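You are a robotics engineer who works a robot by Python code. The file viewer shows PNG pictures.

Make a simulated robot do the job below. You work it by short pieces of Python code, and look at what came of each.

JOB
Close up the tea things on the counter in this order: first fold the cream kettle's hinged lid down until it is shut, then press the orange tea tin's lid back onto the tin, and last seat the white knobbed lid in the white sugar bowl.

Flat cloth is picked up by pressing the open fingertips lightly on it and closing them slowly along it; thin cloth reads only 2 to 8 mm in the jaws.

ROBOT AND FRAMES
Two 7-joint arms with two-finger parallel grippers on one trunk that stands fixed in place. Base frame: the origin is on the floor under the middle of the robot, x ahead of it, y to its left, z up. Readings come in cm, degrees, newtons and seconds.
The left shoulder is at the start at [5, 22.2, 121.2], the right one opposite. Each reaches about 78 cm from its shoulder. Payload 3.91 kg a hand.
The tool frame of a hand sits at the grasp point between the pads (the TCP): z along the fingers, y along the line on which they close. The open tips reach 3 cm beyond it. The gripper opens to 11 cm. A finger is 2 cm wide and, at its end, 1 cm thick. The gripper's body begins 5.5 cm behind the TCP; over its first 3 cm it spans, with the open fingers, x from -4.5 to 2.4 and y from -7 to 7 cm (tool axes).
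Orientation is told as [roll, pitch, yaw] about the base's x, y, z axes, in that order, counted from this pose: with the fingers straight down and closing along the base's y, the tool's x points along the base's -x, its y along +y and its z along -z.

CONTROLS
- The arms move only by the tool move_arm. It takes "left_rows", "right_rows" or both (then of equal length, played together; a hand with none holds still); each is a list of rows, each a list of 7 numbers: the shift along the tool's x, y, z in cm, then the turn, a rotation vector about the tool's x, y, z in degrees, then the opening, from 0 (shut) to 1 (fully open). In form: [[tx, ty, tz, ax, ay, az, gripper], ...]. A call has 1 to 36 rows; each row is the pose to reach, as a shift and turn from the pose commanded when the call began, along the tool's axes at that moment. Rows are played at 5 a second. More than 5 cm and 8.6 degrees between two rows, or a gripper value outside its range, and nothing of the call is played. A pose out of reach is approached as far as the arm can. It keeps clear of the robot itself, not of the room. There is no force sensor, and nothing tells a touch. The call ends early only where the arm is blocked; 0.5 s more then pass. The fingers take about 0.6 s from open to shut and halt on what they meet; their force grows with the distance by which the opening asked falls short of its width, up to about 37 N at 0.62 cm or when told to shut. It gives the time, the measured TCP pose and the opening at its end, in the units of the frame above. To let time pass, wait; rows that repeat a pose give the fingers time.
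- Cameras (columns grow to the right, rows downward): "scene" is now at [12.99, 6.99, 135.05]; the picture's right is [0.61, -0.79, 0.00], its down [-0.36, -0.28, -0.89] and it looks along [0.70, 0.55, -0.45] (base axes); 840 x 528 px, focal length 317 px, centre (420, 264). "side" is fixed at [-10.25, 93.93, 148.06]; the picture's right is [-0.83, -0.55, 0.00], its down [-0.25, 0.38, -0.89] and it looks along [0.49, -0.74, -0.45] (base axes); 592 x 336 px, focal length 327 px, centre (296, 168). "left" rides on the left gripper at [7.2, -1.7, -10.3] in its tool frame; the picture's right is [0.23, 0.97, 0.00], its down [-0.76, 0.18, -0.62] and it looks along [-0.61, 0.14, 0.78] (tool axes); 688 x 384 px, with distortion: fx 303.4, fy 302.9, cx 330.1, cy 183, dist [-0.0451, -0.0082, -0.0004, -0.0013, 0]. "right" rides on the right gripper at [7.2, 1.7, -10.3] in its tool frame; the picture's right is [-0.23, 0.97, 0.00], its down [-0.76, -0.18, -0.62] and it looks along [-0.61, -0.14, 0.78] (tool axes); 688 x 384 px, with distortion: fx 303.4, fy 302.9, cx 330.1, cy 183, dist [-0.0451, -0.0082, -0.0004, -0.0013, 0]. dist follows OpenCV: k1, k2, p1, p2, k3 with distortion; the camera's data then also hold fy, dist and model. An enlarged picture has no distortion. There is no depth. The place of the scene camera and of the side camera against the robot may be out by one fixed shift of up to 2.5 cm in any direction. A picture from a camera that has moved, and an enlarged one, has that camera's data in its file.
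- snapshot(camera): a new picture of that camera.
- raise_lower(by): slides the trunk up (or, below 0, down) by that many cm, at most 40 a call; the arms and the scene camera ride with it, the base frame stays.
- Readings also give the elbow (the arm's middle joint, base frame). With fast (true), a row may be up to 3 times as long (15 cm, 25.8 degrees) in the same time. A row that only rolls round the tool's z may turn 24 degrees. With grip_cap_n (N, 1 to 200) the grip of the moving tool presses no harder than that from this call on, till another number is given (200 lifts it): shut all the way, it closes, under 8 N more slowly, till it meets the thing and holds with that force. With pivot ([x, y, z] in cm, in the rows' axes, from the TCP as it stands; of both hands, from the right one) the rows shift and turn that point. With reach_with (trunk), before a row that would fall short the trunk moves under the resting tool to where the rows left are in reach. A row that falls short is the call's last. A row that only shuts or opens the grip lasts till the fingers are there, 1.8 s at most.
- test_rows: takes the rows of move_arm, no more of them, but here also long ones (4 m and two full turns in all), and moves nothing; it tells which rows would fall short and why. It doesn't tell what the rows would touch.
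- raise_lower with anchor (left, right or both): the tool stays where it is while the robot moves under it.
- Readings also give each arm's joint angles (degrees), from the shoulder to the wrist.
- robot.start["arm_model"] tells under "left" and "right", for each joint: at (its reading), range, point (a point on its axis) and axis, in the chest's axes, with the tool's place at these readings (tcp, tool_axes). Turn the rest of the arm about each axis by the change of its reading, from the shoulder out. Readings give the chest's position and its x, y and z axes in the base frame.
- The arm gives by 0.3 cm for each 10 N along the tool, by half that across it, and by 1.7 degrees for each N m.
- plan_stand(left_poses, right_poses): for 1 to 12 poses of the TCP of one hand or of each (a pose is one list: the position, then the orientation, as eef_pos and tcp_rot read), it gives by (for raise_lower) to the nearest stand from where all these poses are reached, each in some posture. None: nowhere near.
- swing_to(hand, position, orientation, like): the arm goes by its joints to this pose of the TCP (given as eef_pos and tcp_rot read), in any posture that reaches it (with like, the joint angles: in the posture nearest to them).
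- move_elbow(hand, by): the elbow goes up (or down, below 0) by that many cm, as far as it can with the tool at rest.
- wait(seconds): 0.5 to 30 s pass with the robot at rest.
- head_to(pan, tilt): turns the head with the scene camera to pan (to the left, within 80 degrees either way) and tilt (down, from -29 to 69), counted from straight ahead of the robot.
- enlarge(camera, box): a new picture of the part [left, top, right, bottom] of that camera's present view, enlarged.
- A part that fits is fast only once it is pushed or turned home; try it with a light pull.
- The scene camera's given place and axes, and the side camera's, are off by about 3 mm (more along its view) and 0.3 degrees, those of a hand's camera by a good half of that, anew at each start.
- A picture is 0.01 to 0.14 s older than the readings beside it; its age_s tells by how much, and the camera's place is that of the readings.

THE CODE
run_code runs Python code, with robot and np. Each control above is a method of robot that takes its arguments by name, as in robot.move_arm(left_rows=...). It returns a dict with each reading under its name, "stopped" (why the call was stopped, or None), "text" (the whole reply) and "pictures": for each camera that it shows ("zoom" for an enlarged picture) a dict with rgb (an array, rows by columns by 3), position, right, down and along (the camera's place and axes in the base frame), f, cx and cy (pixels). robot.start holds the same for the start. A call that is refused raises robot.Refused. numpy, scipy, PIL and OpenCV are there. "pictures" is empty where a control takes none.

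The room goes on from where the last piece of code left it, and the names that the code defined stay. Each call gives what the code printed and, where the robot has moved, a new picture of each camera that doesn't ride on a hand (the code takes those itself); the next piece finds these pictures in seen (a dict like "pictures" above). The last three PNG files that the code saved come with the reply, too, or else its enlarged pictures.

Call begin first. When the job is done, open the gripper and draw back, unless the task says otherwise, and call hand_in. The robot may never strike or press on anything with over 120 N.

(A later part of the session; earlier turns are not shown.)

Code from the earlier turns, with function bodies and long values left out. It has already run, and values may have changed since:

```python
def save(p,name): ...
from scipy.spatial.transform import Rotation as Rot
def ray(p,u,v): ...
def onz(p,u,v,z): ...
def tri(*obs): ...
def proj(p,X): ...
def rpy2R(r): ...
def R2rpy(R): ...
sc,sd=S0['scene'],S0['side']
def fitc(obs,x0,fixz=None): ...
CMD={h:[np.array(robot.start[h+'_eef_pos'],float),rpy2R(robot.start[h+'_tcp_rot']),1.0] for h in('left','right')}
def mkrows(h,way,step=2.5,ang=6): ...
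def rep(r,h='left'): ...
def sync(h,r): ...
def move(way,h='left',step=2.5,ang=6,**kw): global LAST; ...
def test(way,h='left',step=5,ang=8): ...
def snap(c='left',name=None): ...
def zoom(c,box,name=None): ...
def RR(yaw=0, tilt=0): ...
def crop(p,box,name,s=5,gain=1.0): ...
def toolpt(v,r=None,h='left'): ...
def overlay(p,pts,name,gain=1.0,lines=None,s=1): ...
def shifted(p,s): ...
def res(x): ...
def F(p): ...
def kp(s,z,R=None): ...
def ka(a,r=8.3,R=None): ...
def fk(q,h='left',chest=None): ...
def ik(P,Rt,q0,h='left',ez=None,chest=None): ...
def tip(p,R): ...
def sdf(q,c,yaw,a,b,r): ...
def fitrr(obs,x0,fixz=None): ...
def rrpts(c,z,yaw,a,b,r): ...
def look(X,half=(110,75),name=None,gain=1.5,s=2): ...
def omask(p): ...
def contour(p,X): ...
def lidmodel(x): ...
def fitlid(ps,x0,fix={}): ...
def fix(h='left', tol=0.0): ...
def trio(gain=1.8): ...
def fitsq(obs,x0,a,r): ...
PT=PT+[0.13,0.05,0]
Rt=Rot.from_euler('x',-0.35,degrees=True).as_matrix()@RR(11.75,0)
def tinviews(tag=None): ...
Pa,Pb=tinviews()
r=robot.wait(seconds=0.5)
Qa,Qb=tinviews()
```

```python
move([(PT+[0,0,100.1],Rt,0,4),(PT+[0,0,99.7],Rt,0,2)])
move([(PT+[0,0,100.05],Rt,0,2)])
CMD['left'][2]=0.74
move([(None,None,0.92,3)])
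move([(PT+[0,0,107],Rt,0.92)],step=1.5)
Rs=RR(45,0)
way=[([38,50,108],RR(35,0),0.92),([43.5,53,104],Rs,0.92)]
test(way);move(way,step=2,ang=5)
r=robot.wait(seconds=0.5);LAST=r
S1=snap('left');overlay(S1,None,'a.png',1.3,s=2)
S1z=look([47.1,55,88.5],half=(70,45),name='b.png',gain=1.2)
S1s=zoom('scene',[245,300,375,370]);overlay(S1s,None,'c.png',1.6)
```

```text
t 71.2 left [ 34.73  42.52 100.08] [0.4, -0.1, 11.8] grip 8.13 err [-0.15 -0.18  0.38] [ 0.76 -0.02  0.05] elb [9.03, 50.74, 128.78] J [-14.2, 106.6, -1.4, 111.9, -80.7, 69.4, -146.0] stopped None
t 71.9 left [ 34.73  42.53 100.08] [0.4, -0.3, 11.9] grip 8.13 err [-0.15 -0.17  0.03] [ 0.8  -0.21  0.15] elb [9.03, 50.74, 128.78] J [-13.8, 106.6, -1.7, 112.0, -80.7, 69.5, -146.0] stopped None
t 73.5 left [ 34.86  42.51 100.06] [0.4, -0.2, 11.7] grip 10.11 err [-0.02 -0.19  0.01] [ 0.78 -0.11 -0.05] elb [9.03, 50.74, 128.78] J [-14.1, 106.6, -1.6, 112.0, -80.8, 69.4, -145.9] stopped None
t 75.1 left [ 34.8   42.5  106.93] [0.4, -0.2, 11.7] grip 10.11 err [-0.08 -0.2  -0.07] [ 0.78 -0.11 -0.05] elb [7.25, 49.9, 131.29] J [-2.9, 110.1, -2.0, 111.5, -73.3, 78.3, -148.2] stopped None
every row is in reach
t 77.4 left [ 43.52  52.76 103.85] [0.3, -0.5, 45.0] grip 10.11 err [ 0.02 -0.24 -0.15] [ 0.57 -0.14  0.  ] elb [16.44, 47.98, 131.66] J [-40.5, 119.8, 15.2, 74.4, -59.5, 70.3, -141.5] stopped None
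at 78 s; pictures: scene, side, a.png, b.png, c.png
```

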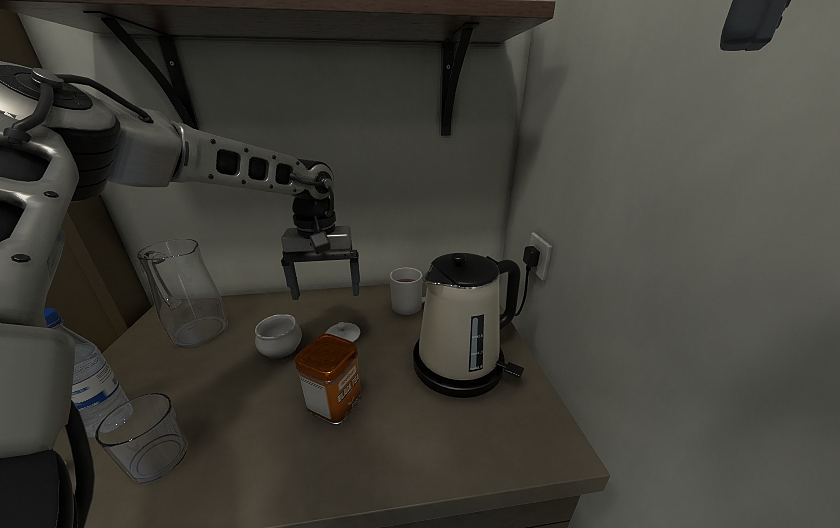

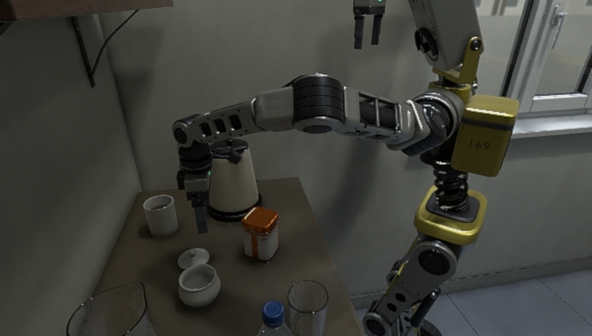

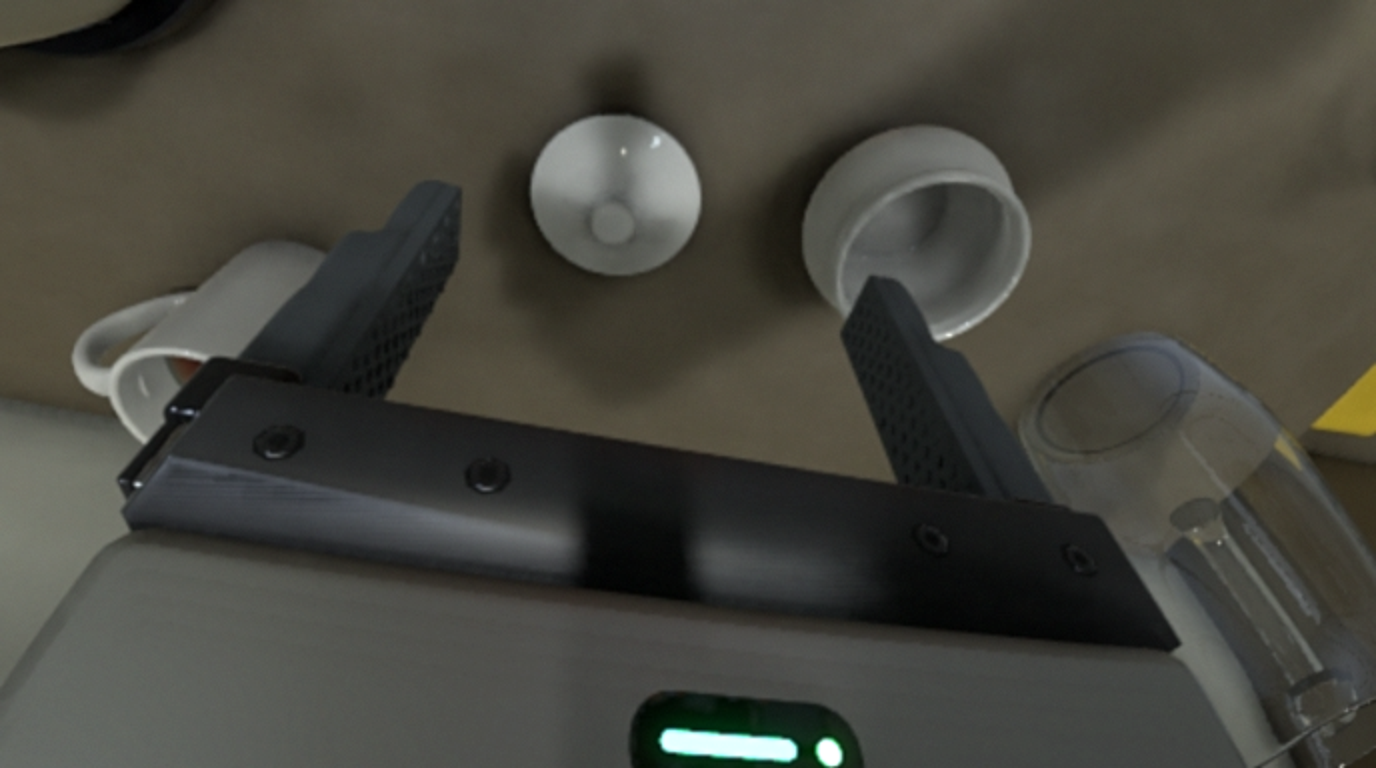

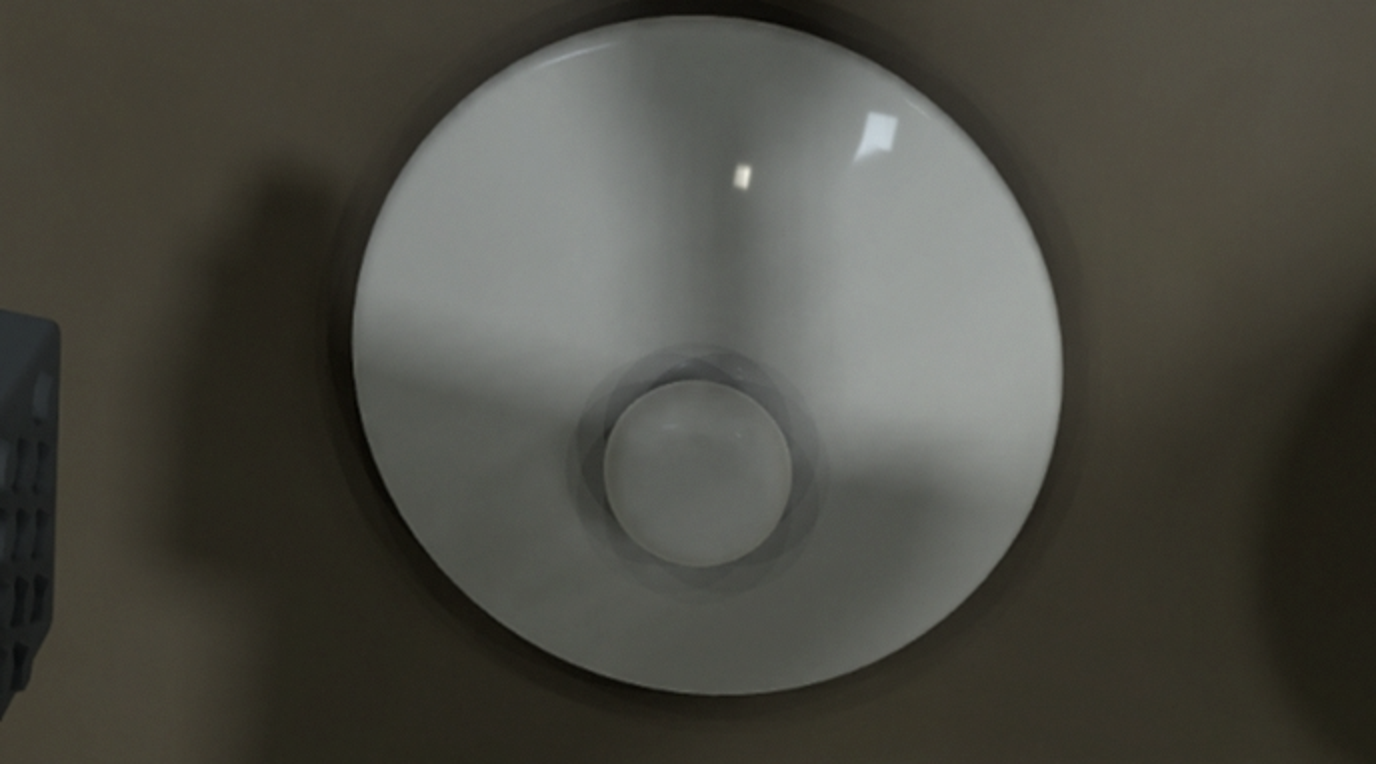

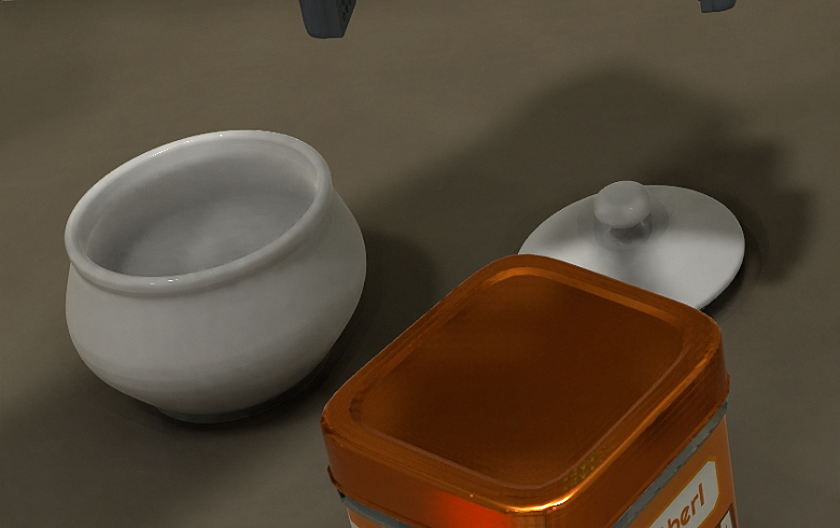

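```python
S1d=zoom('side',[165,240,235,312]);overlay(S1d,None,'a.png',1.6,s=2)
move([([35.5,60,106],Rs,0.92)],step=2)
r=robot.wait(seconds=0.5);LAST=r
S2=snap('left');overlay(S2,None,'b.png',1.3,s=2)
S2z=look([36.6,62.3,93],half=(105,70),name='c.png',gain=1.2)
```

```text
t 79.5 left [ 35.56  59.65 106.11] [0.2, -0.5, 44.8] grip 10.11 err [ 0.06 -0.35  0.11] [ 0.49 -0.21 -0.2 ] elb [8.17, 50.88, 128.73] J [-8.3, 105.7, -4.2, 76.9, -72.2, 81.2, -149.0] stopped None
at 80 s; pictures: scene, side, a.png, b.png, c.png
```

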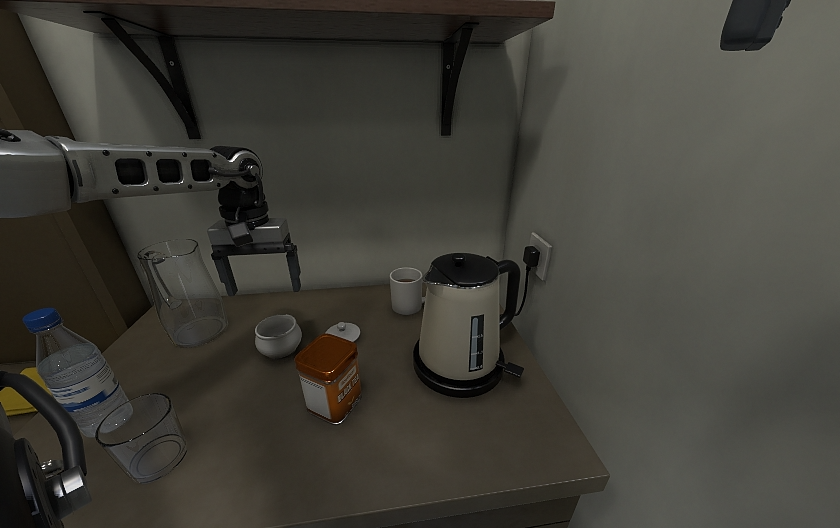

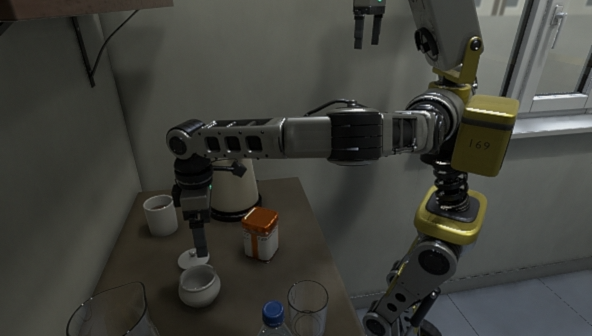

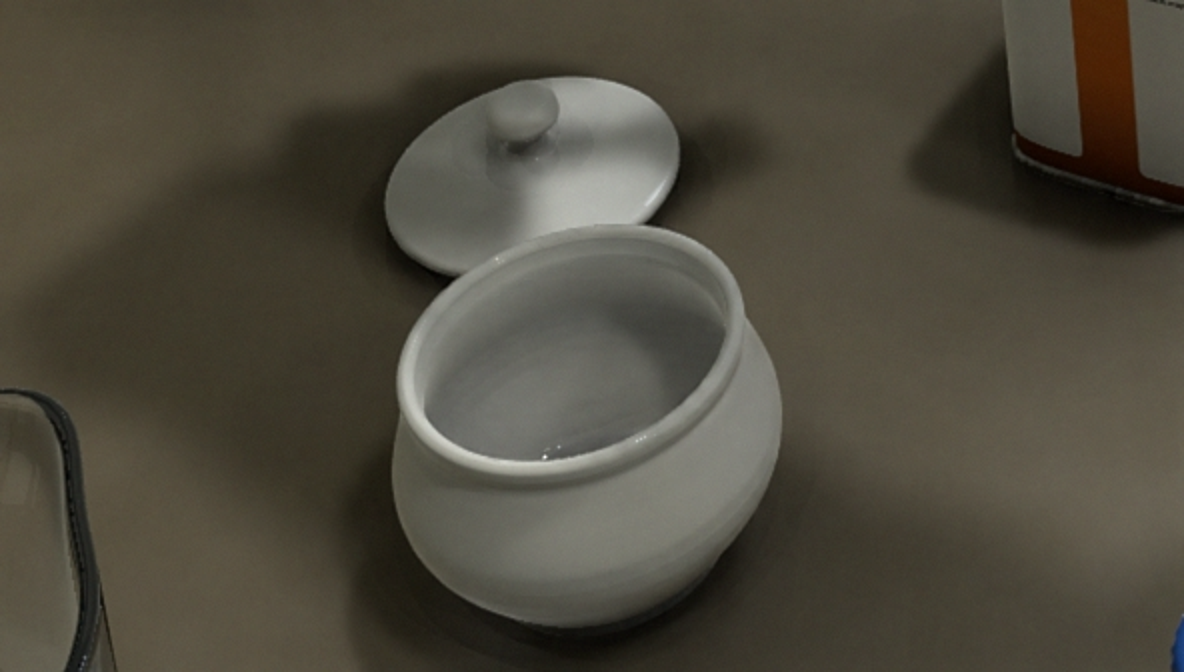

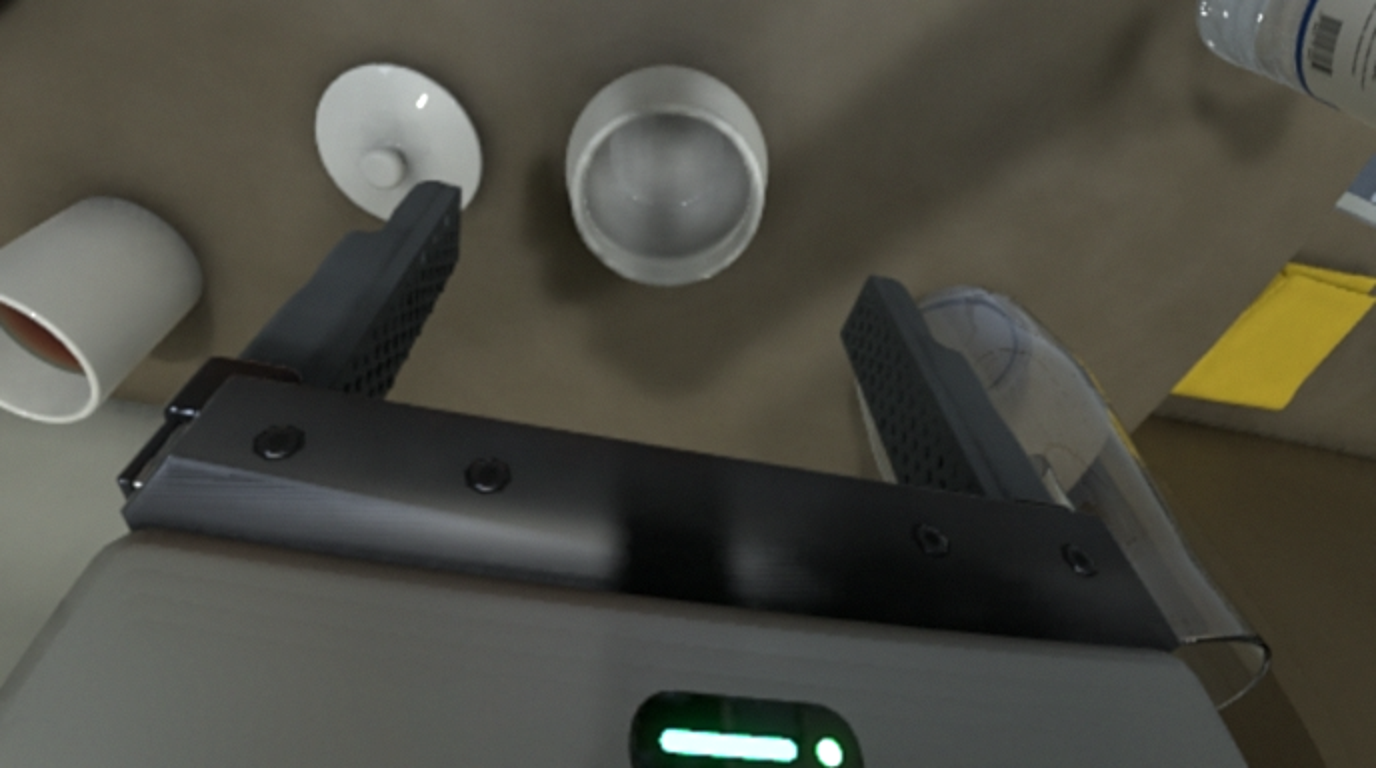

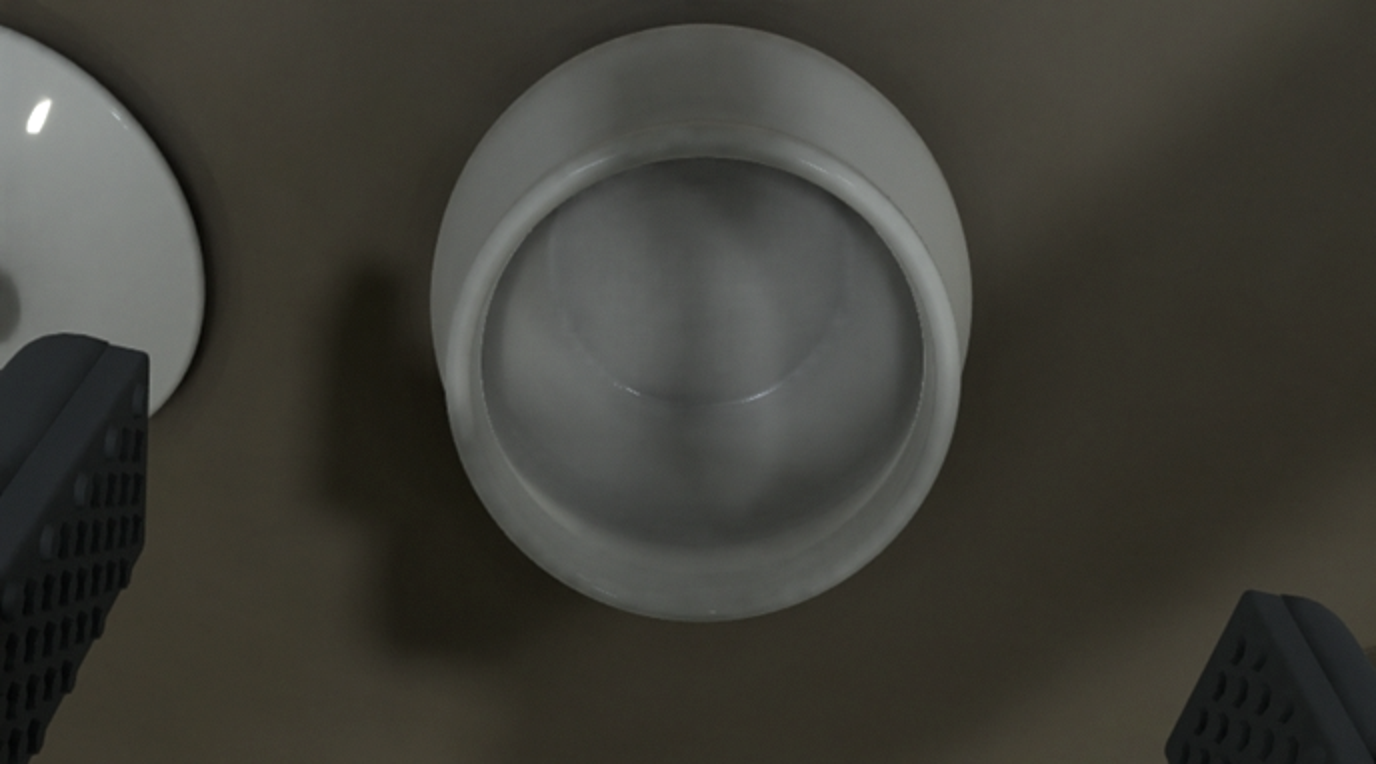

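```python
h=lambda a:np.array(a,float)/2
print('knob all',tri((S1z,349,236.5),(S2,191.5,83.5),(F(S1s),622,205),(F(S1d),261,56)))
print('knob hand',tri((S1z,349,236.5),(S2,191.5,83.5)))
KN=tri((S1z,349,236.5),(S2,191.5,83.5),(F(S1s),622,205),(F(S1d),261,56))[0]
print('knob dia',93.5/S1z['f']*((KN-S1z['position'])@S1z['along']))
e1=h([(353,340),(380,210),(470,95),(580,35),(700,15),(820,38),(930,103),(1020,210),(1062,370),(1030,520),(940,625),(830,678),(720,694),(600,675),(480,610),(390,495)])
e2=h([(316,130),(330,85),(380,64),(430,80),(470,120),(482,160),(330,178),(360,207)])
es=[(520,252),(550,218),(590,197),(660,185),(700,193),(732,215),(745,245),(733,280),(705,305)]
ed=h([(386,205),(400,160),(440,120),(570,77),(620,87),(665,115),(680,155),(665,200),(400,245),(440,272)])
print('lid edge',fitc([(S1z,e1),(S2,e2),(F(S1s),es),(F(S1d),ed)],[47,55,88,4]),fitc([(S1z,e1),(S2,e2)],[47,55,88,4]))
b2=h([(446,380),(460,450),(500,525),(570,586),(640,614),(705,622),(780,610),(860,568),(925,495),(960,390),(945,290),(890,200),(500,222),(462,295)])
b1=h([(836,275),(850,225),(890,187),(940,170),(990,180),(1022,210),(1030,245),(1010,295),(975,327),(945,340)])
bs=[(65,238),(75,207),(110,175),(170,143),(240,130),(295,139),(325,162),(332,190),(315,230),(250,272),(160,296),(100,288),(73,265)]
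bd=h([(398,385),(415,330),(470,272),(540,235),(620,224),(690,238),(735,280),(745,320),(715,405),(640,460),(530,488),(450,470),(410,430)])
print('bowl rim',fitc([(S2z,b2),(S1,b1),(F(S1s),bs),(F(S1d),bd)],[36.6,62.3,93,4]),fitc([(S2z,b2),(S1,b1)],[36.6,62.3,93,4]))
bi=h([(483,350),(500,275),(560,205),(630,168),(705,157),(780,170),(850,208),(905,275),(923,350)])
print('inner',fitc([(S2z,bi)],[36.6,62.3,93,4],93.0))
```

```text
knob all (array([47.17, 55.23, 90.13]), [0.06, 0.25, 0.15, 0.2])
knob hand (array([47.29, 55.41, 89.52]), [0.01, 0.01])
knob dia 1.9326271803389885
lid edge (array([47.19, 55.2 , 87.92,  3.93]), np.float64(0.36871871103009957)) (array([47.31, 55.43, 87.35,  3.98]), np.float64(0.08377258575249291))
bowl rim (array([36.53, 62.17, 93.37,  3.97]), np.float64(0.3808333265832715)) (array([36.47, 62.46, 93.06,  3.95]), np.float64(0.21024321485308795))
inner (array([ 36.42,  62.32, -24.84,   3.36]), np.float64(0.039767287327614476))
at 80 s; pictures: none, as the robot has not moved
```

```python
CMD['left'][0]=CMD['left'][0]+[0,-0.22,0]
CMD['left'][1]=Rot.from_rotvec(np.radians([0.45,-0.17,0])).as_matrix()@CMD['left'][1]
PK=np.array([47.25,55.2,0])
way=[(PK+[0,0,102],Rs,0.4),(PK+[0,0,94.5],Rs,0.4)]
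test(way+[(PK+[0,0,92],Rs,0.4)]);move(way,step=1.8)
r=robot.wait(seconds=0.5);LAST=r
K1=look([47.2,55.2,89],half=(100,70),name='a.png',gain=1.3)
K1s=zoom('scene',[305,295,385,355]);overlay(K1s,None,'b.png',1.8)
K1d=zoom('side',[165,228,230,278]);overlay(K1d,None,'c.png',1.8,s=2)
```

```text
left hand would fall short: row 6 (row 6: joint 1 at its end (1 is at the shoulder); short by 2.3 cm and 0.0 degrees; another posture of the arm reaches the last pose; with reach_with the robot looks for a place from which the rows are in reach)
t 83.1 left [47.19 55.21 94.42] [0.3, 0.2, 44.9] grip 4.57 err [-0.06  0.01 -0.08] [ 0.07  0.35 -0.1 ] elb [24.9, 43.51, 127.48] J [-67.2, 133.3, 8.7, 53.1, -29.9, 58.0, -159.7] stopped None
at 84 s; pictures: scene, side, a.png, b.png, c.png
```

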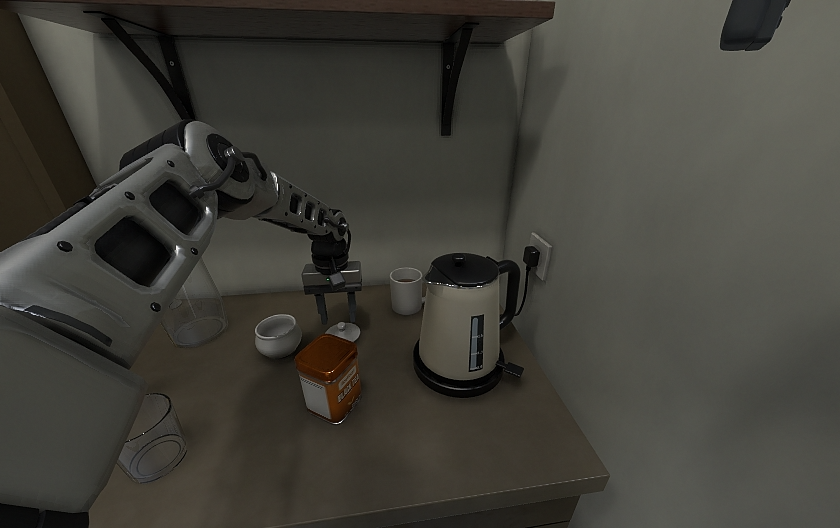

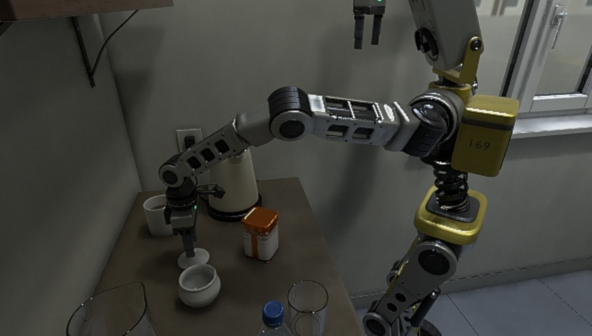

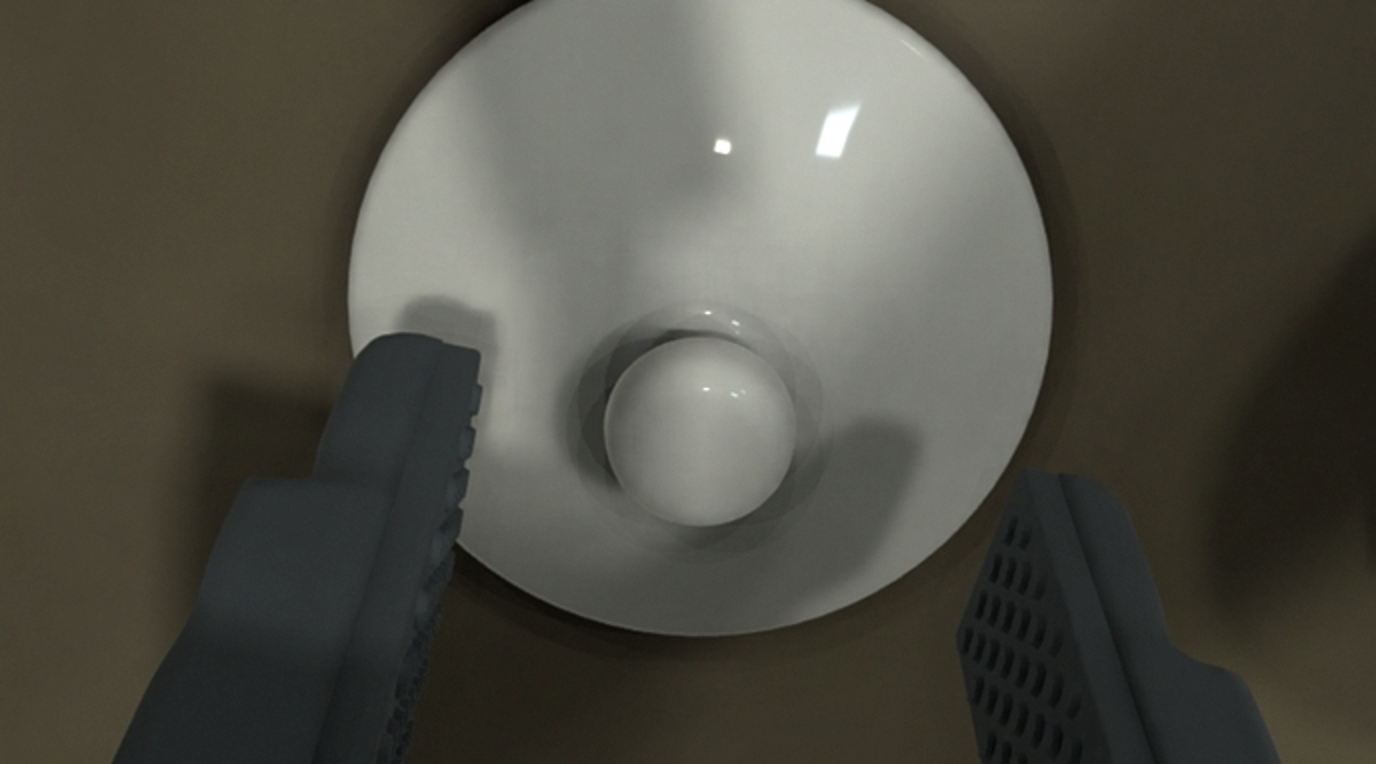

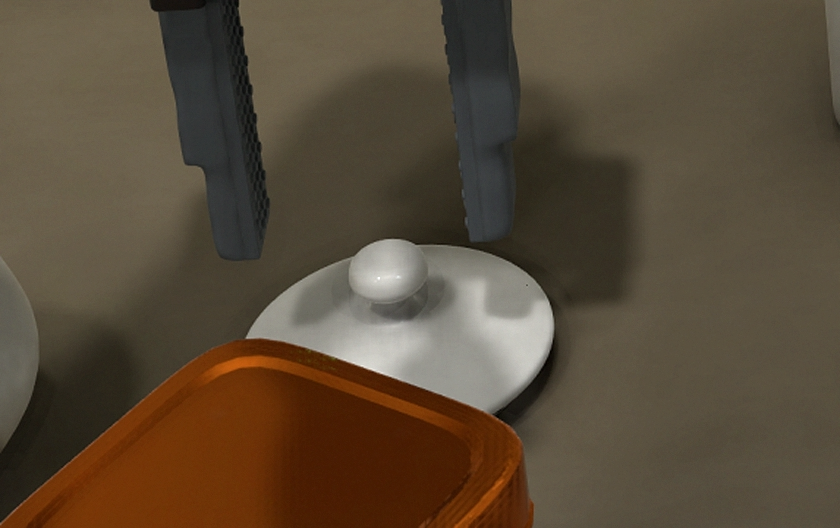

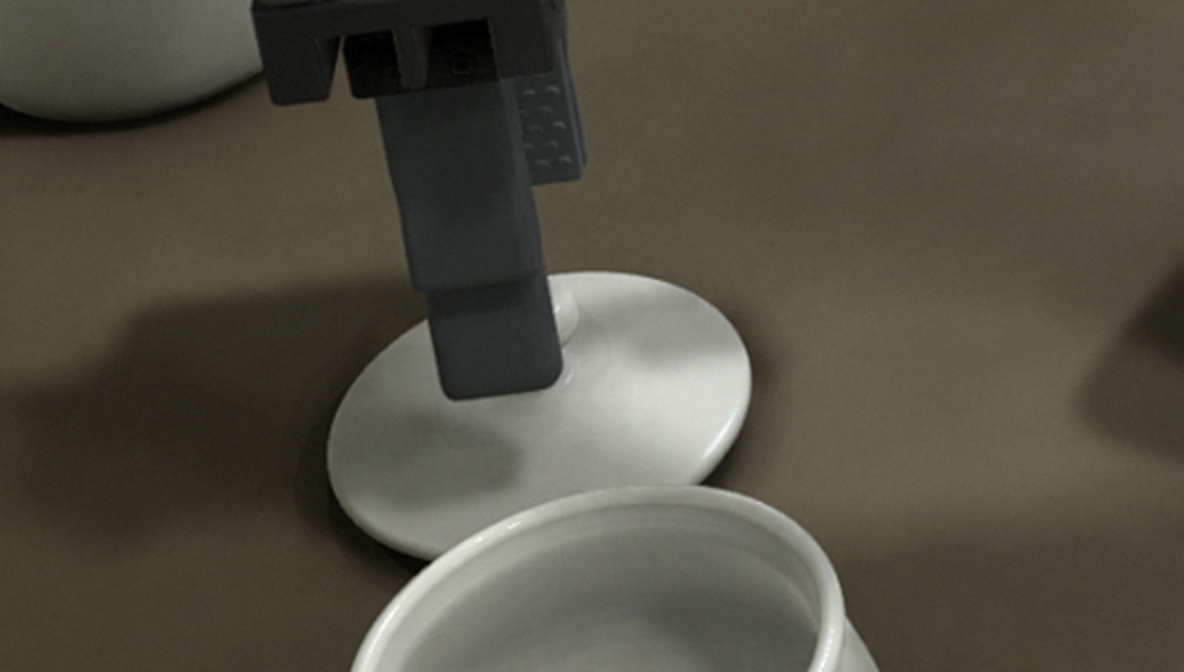

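```python
print('knob',tri((K1,350,215.5),(F(K1s),388.5,271),(F(S1d),261,56)))
for z in(89.7,90.0,90.2): print(onz(K1,350,215.5,z), 95.5/2/K1['f']*((onz(K1,350,215.5,z)-K1['position'])@K1['along'])*2)
move([(PK+[0,0,97.5],Rs,0.4)],step=1.5)
r=robot.raise_lower(by=-7,anchor='left');LAST=r;rep(r);print(r['chest position'],r['text'][-100:])
test([(PK+[0,0,91.8],Rs,0.4),(PK+[0,0,100],Rs,0.4),([36.5,62.2,100],Rs,0.4),([36.5,62.2,97],Rs,0.4)],step=2)
```

```text
knob (array([47.22, 55.15, 90.19]), [0.16, 0.11, 0.13])
[47.19 55.38 89.7 ] 1.9398164347632294
[47.11 55.25 90.  ] 1.9012770353970725
[47.05 55.17 90.2 ] 1.875584102486301
t 84.5 left [47.22 55.13 97.5 ] [0.3, 0.2, 44.9] grip 4.44 err [-0.03 -0.07  0.  ] [ 0.07  0.35 -0.1 ] elb [24.09, 43.83, 128.94] J [-61.4, 133.1, 7.0, 55.1, -31.7, 60.7, -158.7] stopped None
t 86.2 left [47.05 55.14 97.58] [0.3, 0.1, 44.9] grip 4.44 err [-0.2  -0.06  0.08] [ 0.14  0.28 -0.1 ] elb [22.24, 43.61, 125.7] J [-50.9, 133.9, 4.4, 56.2, -33.7, 68.5, -157.7] stopped None
[0.01, -0.07, 114.25] 114.25]
chest axes: [[1.0, 0.0, 0.0], [0.0, 1.0, 0.0], [0.0, 0.0, 1.0]]
head pan, tilt: [37.3, 26.6]
every row is in reach
at 86 s; pictures: scene, side
```

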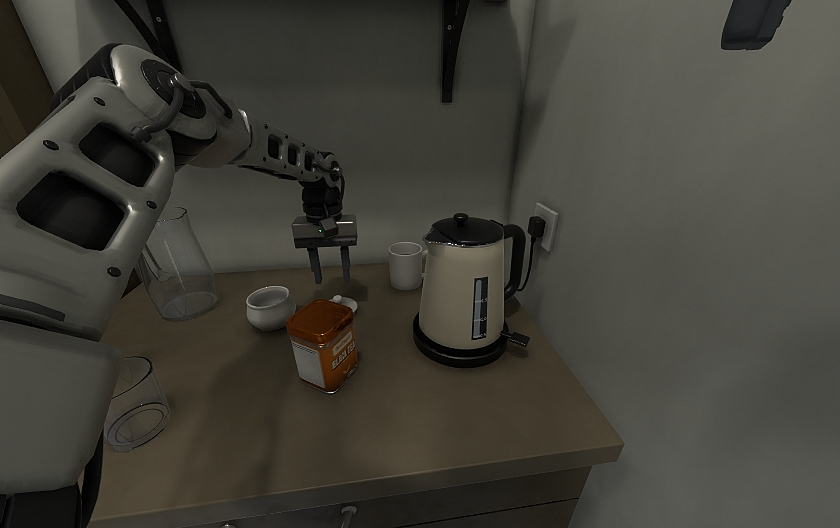

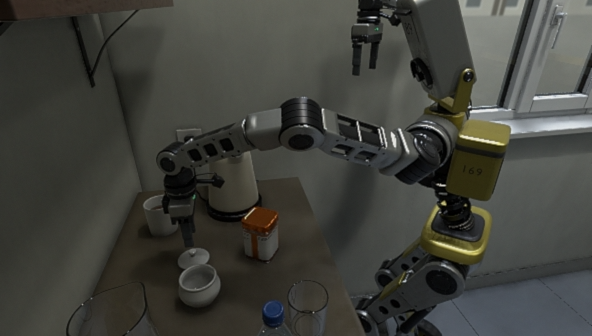

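```python
PK=np.array([47.33,55.15,0])
move([(PK+[0,0,92.2],Rs,0.4)],step=1.2)
r=robot.wait(seconds=0.5);LAST=r;rep(r)
K2=look([47.2,55.2,89],half=(100,70),name='a.png',gain=1.3)
K2d=zoom('side',[165,228,230,278]);overlay(K2d,None,'c.png',1.8,s=2)
K2s=zoom('scene',[305,265,385,325]);overlay(K2s,None,'b.png',1.8)
```

```text
t 87.6 left [47.19 55.05 92.33] [0.3, 0.2, 44.9] grip 4.44 err [-0.14 -0.1   0.13] [ 0.07  0.35 -0.1 ] elb [23.14, 44.06, 123.01] J [-59.4, 131.8, 9.5, 55.5, -35.7, 63.2, -156.9] stopped None
t 88.1 left [47.18 55.05 92.37] [0.3, 0.2, 44.9] grip 4.44 err [-0.15 -0.1   0.17] [ 0.07  0.35 -0.1 ] elb [23.14, 44.06, 123.01] J [-59.4, 131.8, 9.5, 55.5, -35.7, 63.2, -156.8] stopped None
at 88 s; pictures: scene, side, a.png, c.png, b.png
```

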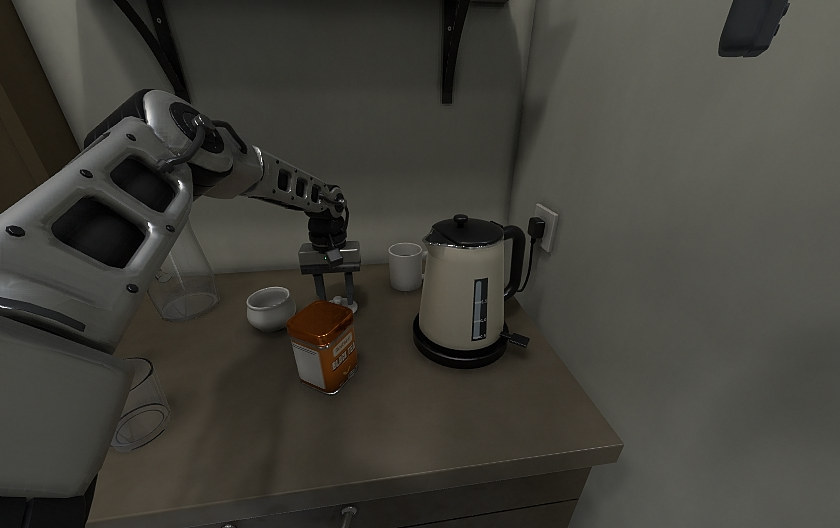

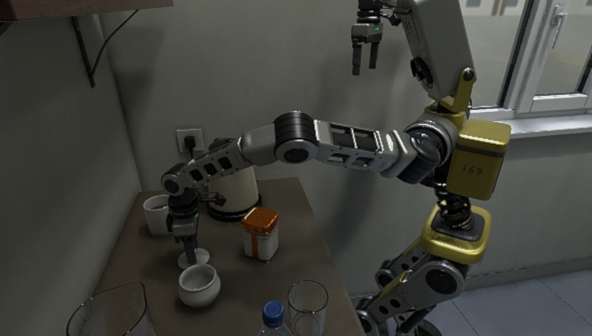

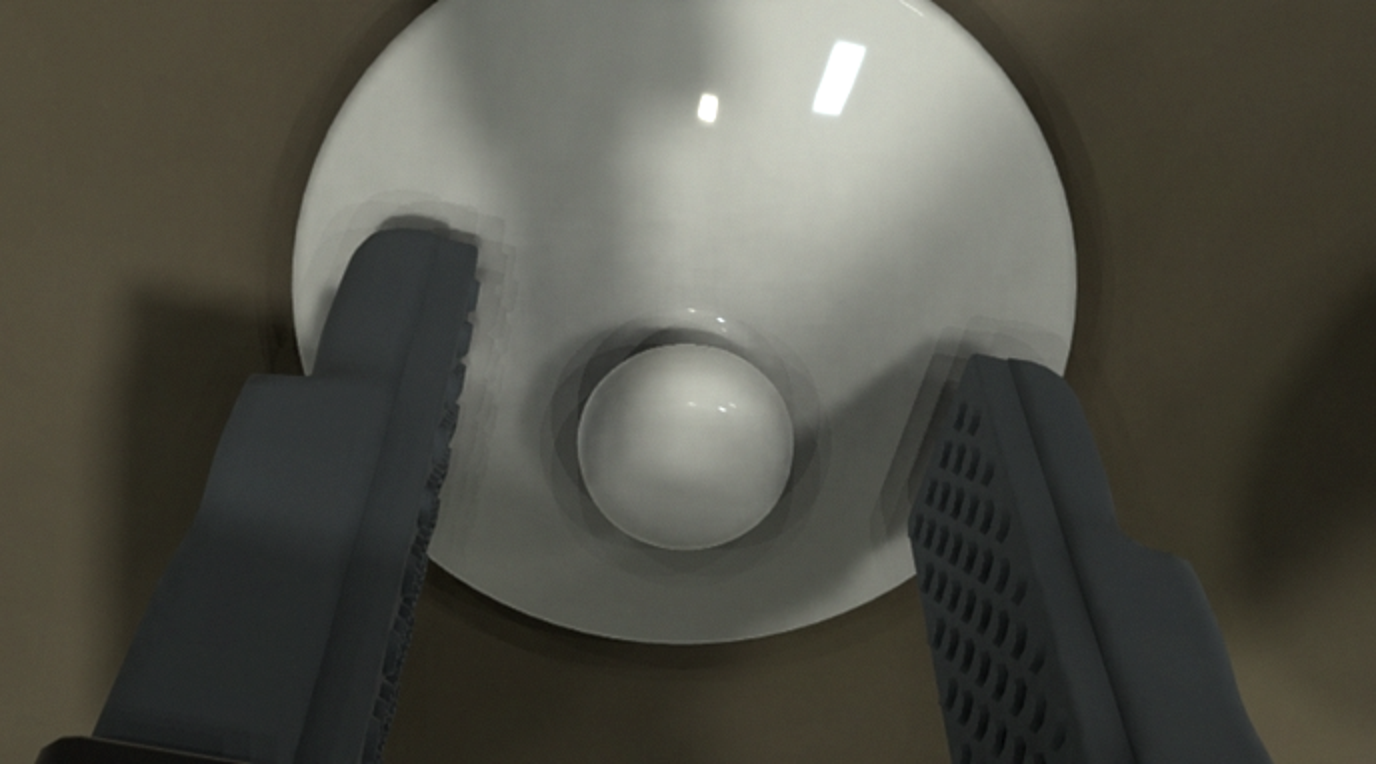

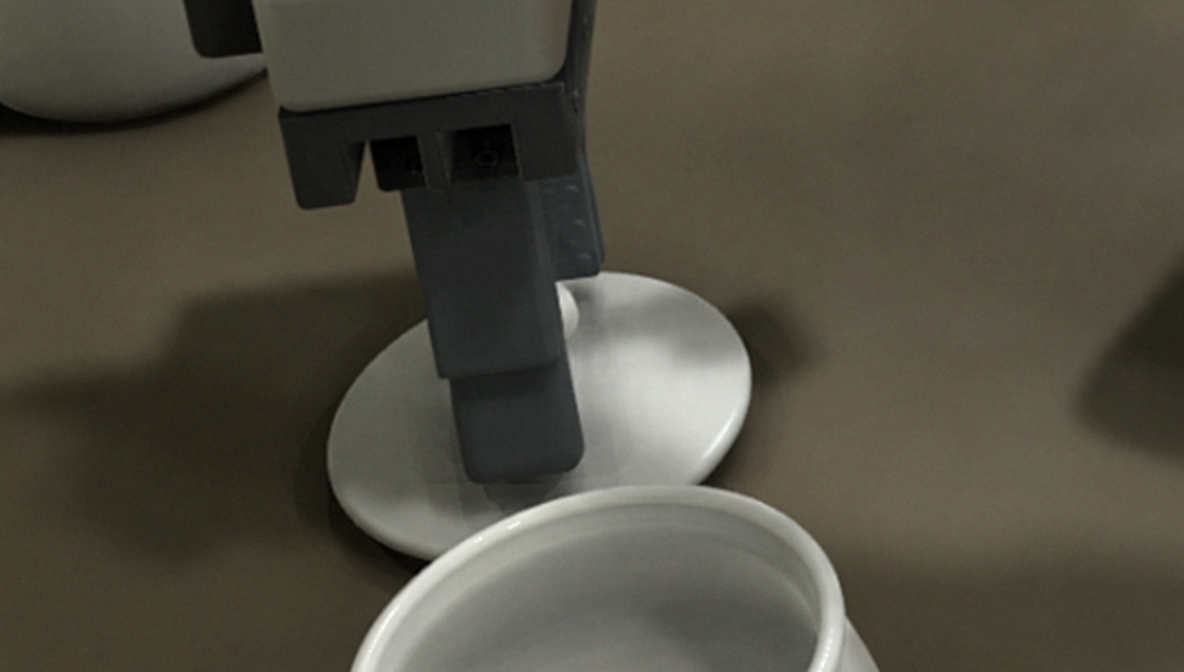

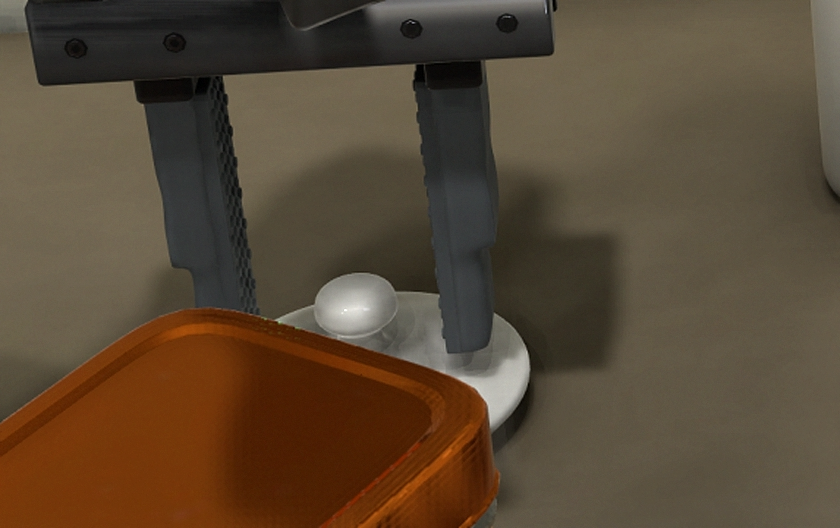

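```python
move([(None,None,0.25,2)])
r=move([(None,None,0.0,1),(None,None,0.0,2)],grip_cap_n=16)
ZS=r['left_eef_pos'][2]
K3=zoom('left',[225,20,445,200]);overlay(K3,None,'a.png',1.3,s=2)
move([(PK+[0,0,94],Rs,0,3),(PK+[0,0,101.5],Rs,0)],step=1.5)
r=robot.wait(seconds=0.5);LAST=r;rep(r)
K4=zoom('left',[225,20,445,200]);overlay(K4,None,'b.png',1.3,s=2)
K4s=zoom('scene',[280,230,380,310]);overlay(K4s,None,'c.png',1.8)
```

```text
t 89.1 left [47.18 55.05 92.38] [0.3, 0.2, 44.9] grip 2.72 err [-0.15 -0.1   0.18] [ 0.07  0.35 -0.1 ] elb [23.14, 44.06, 123.01] J [-59.3, 131.8, 9.5, 55.5, -35.7, 63.2, -156.8] stopped None
t 90.3 left [47.18 55.06 92.38] [0.3, 0.2, 44.9] grip 1.91 err [-0.15 -0.09  0.18] [ 0.07  0.35 -0.1 ] elb [23.14, 44.06, 123.01] J [-59.3, 131.8, 9.5, 55.5, -35.7, 63.2, -156.8] stopped None
t 92.3 left [ 47.22  55.15 101.58] [0.3, 0.2, 44.9] grip 1.91 err [-0.11  0.    0.08] [ 0.07  0.35 -0.1 ] elb [21.74, 43.62, 127.04] J [-47.3, 133.4, 7.4, 54.4, -37.5, 74.6, -156.4] stopped None
t 92.8 left [ 47.24  55.15 101.54] [0.3, 0.2, 44.9] grip 1.91 err [-0.09  0.    0.04] [ 0.07  0.35 -0.1 ] elb [21.74, 43.62, 127.04] J [-47.4, 133.4, 7.5, 54.4, -37.5, 74.5, -156.4] stopped None
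at 93 s; pictures: scene, side, a.png, b.png, c.png
```

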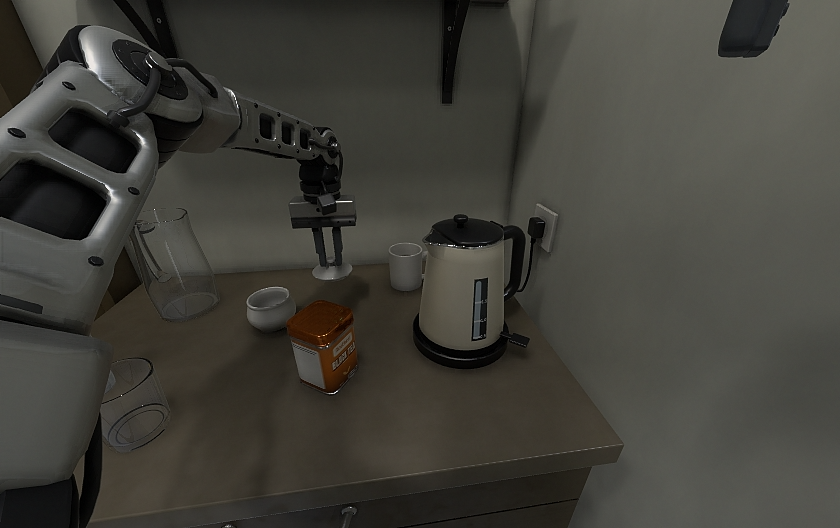

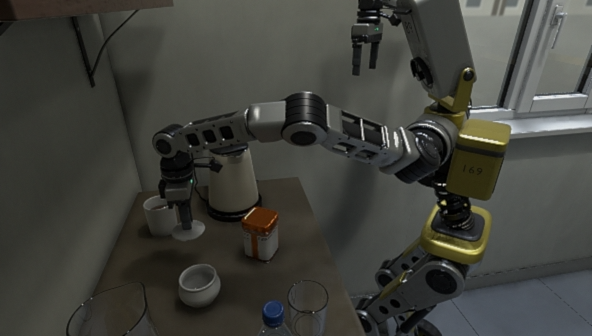

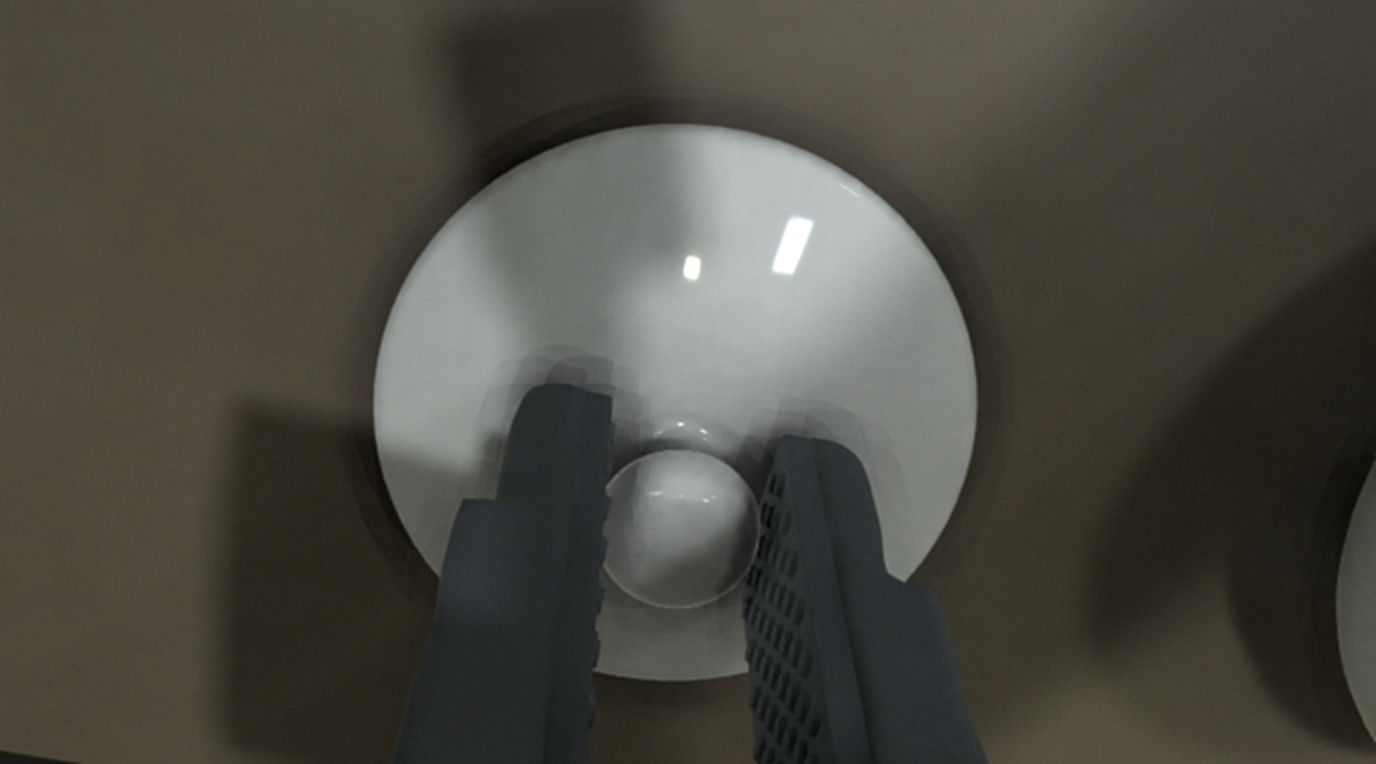

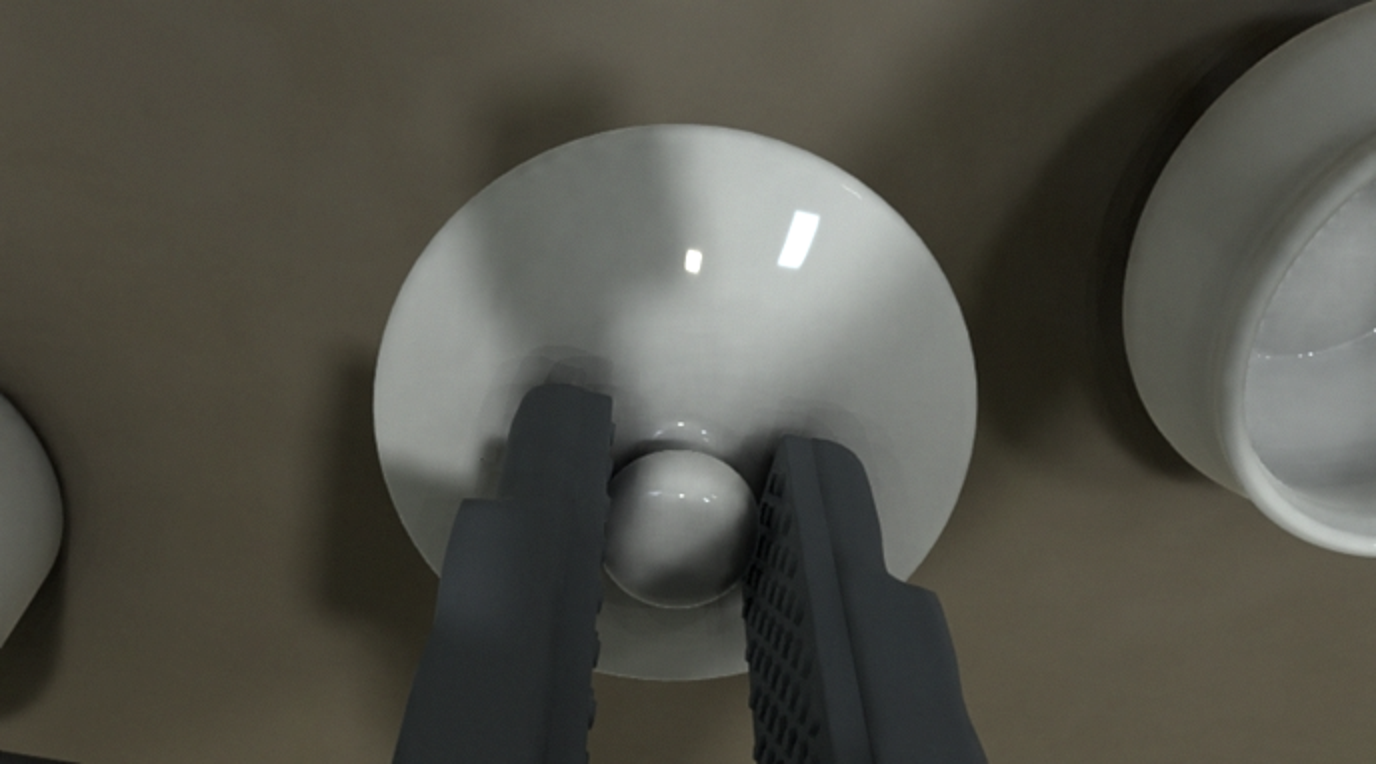

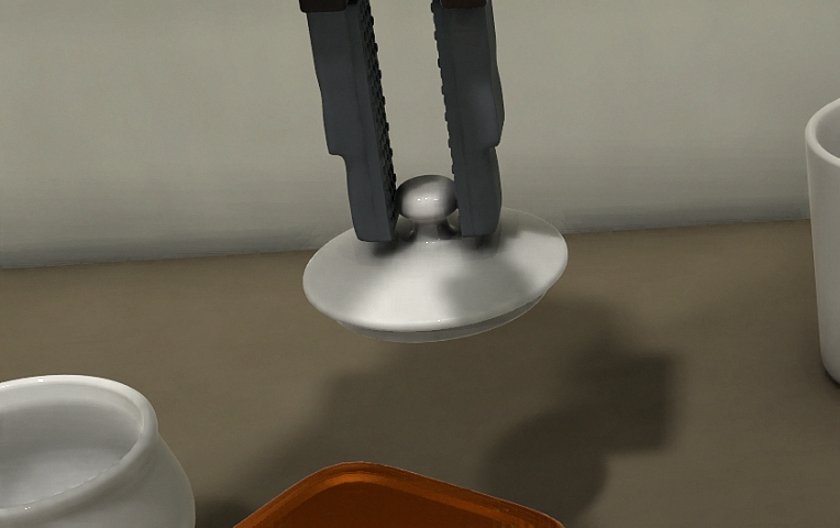

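```python
print('pitcher base',onz(F(sc),203,327,87),'rim',tri((F(sc),175,246),(F(sd),105,315)))
PB=np.array([36.62,62.25,0])
move([(PB+[0,0,102],Rs,0),(PB+[0,0,100.0],Rs,0)],step=1.5)
r=robot.wait(seconds=0.5);LAST=r;rep(r)
def trio2():
    a=zoom('scene',[228,255,312,340]);b=zoom('side',[168,242,230,312]);c=zoom('left',[225,10,445,200])
    overlay(a,None,'a.png',1.7);overlay(b,None,'b.png',1.7,s=2);overlay(c,None,'c.png',1.3,s=2)
    return a,b,c
U1=trio2()
```

```text
pitcher base [28.48 83.61 87.  ] rim (array([ 29.03,  82.9 , 107.9 ]), [0.27, 0.27])
t 95.4 left [ 36.35  62.21 100.05] [0.3, 0.2, 44.9] grip 1.91 err [-0.27 -0.04  0.05] [ 0.07  0.35 -0.1 ] elb [12.17, 48.49, 126.38] J [-23.0, 118.8, -9.7, 66.6, -50.1, 72.7, -161.4] stopped None
t 95.9 left [ 36.35  62.2  100.07] [0.3, 0.2, 44.9] grip 1.91 err [-0.27 -0.05  0.07] [ 0.07  0.35 -0.1 ] elb [12.17, 48.49, 126.38] J [-23.0, 118.8, -9.7, 66.6, -50.1, 72.7, -161.4] stopped None
at 96 s; pictures: scene, side, a.png, b.png, c.png
```

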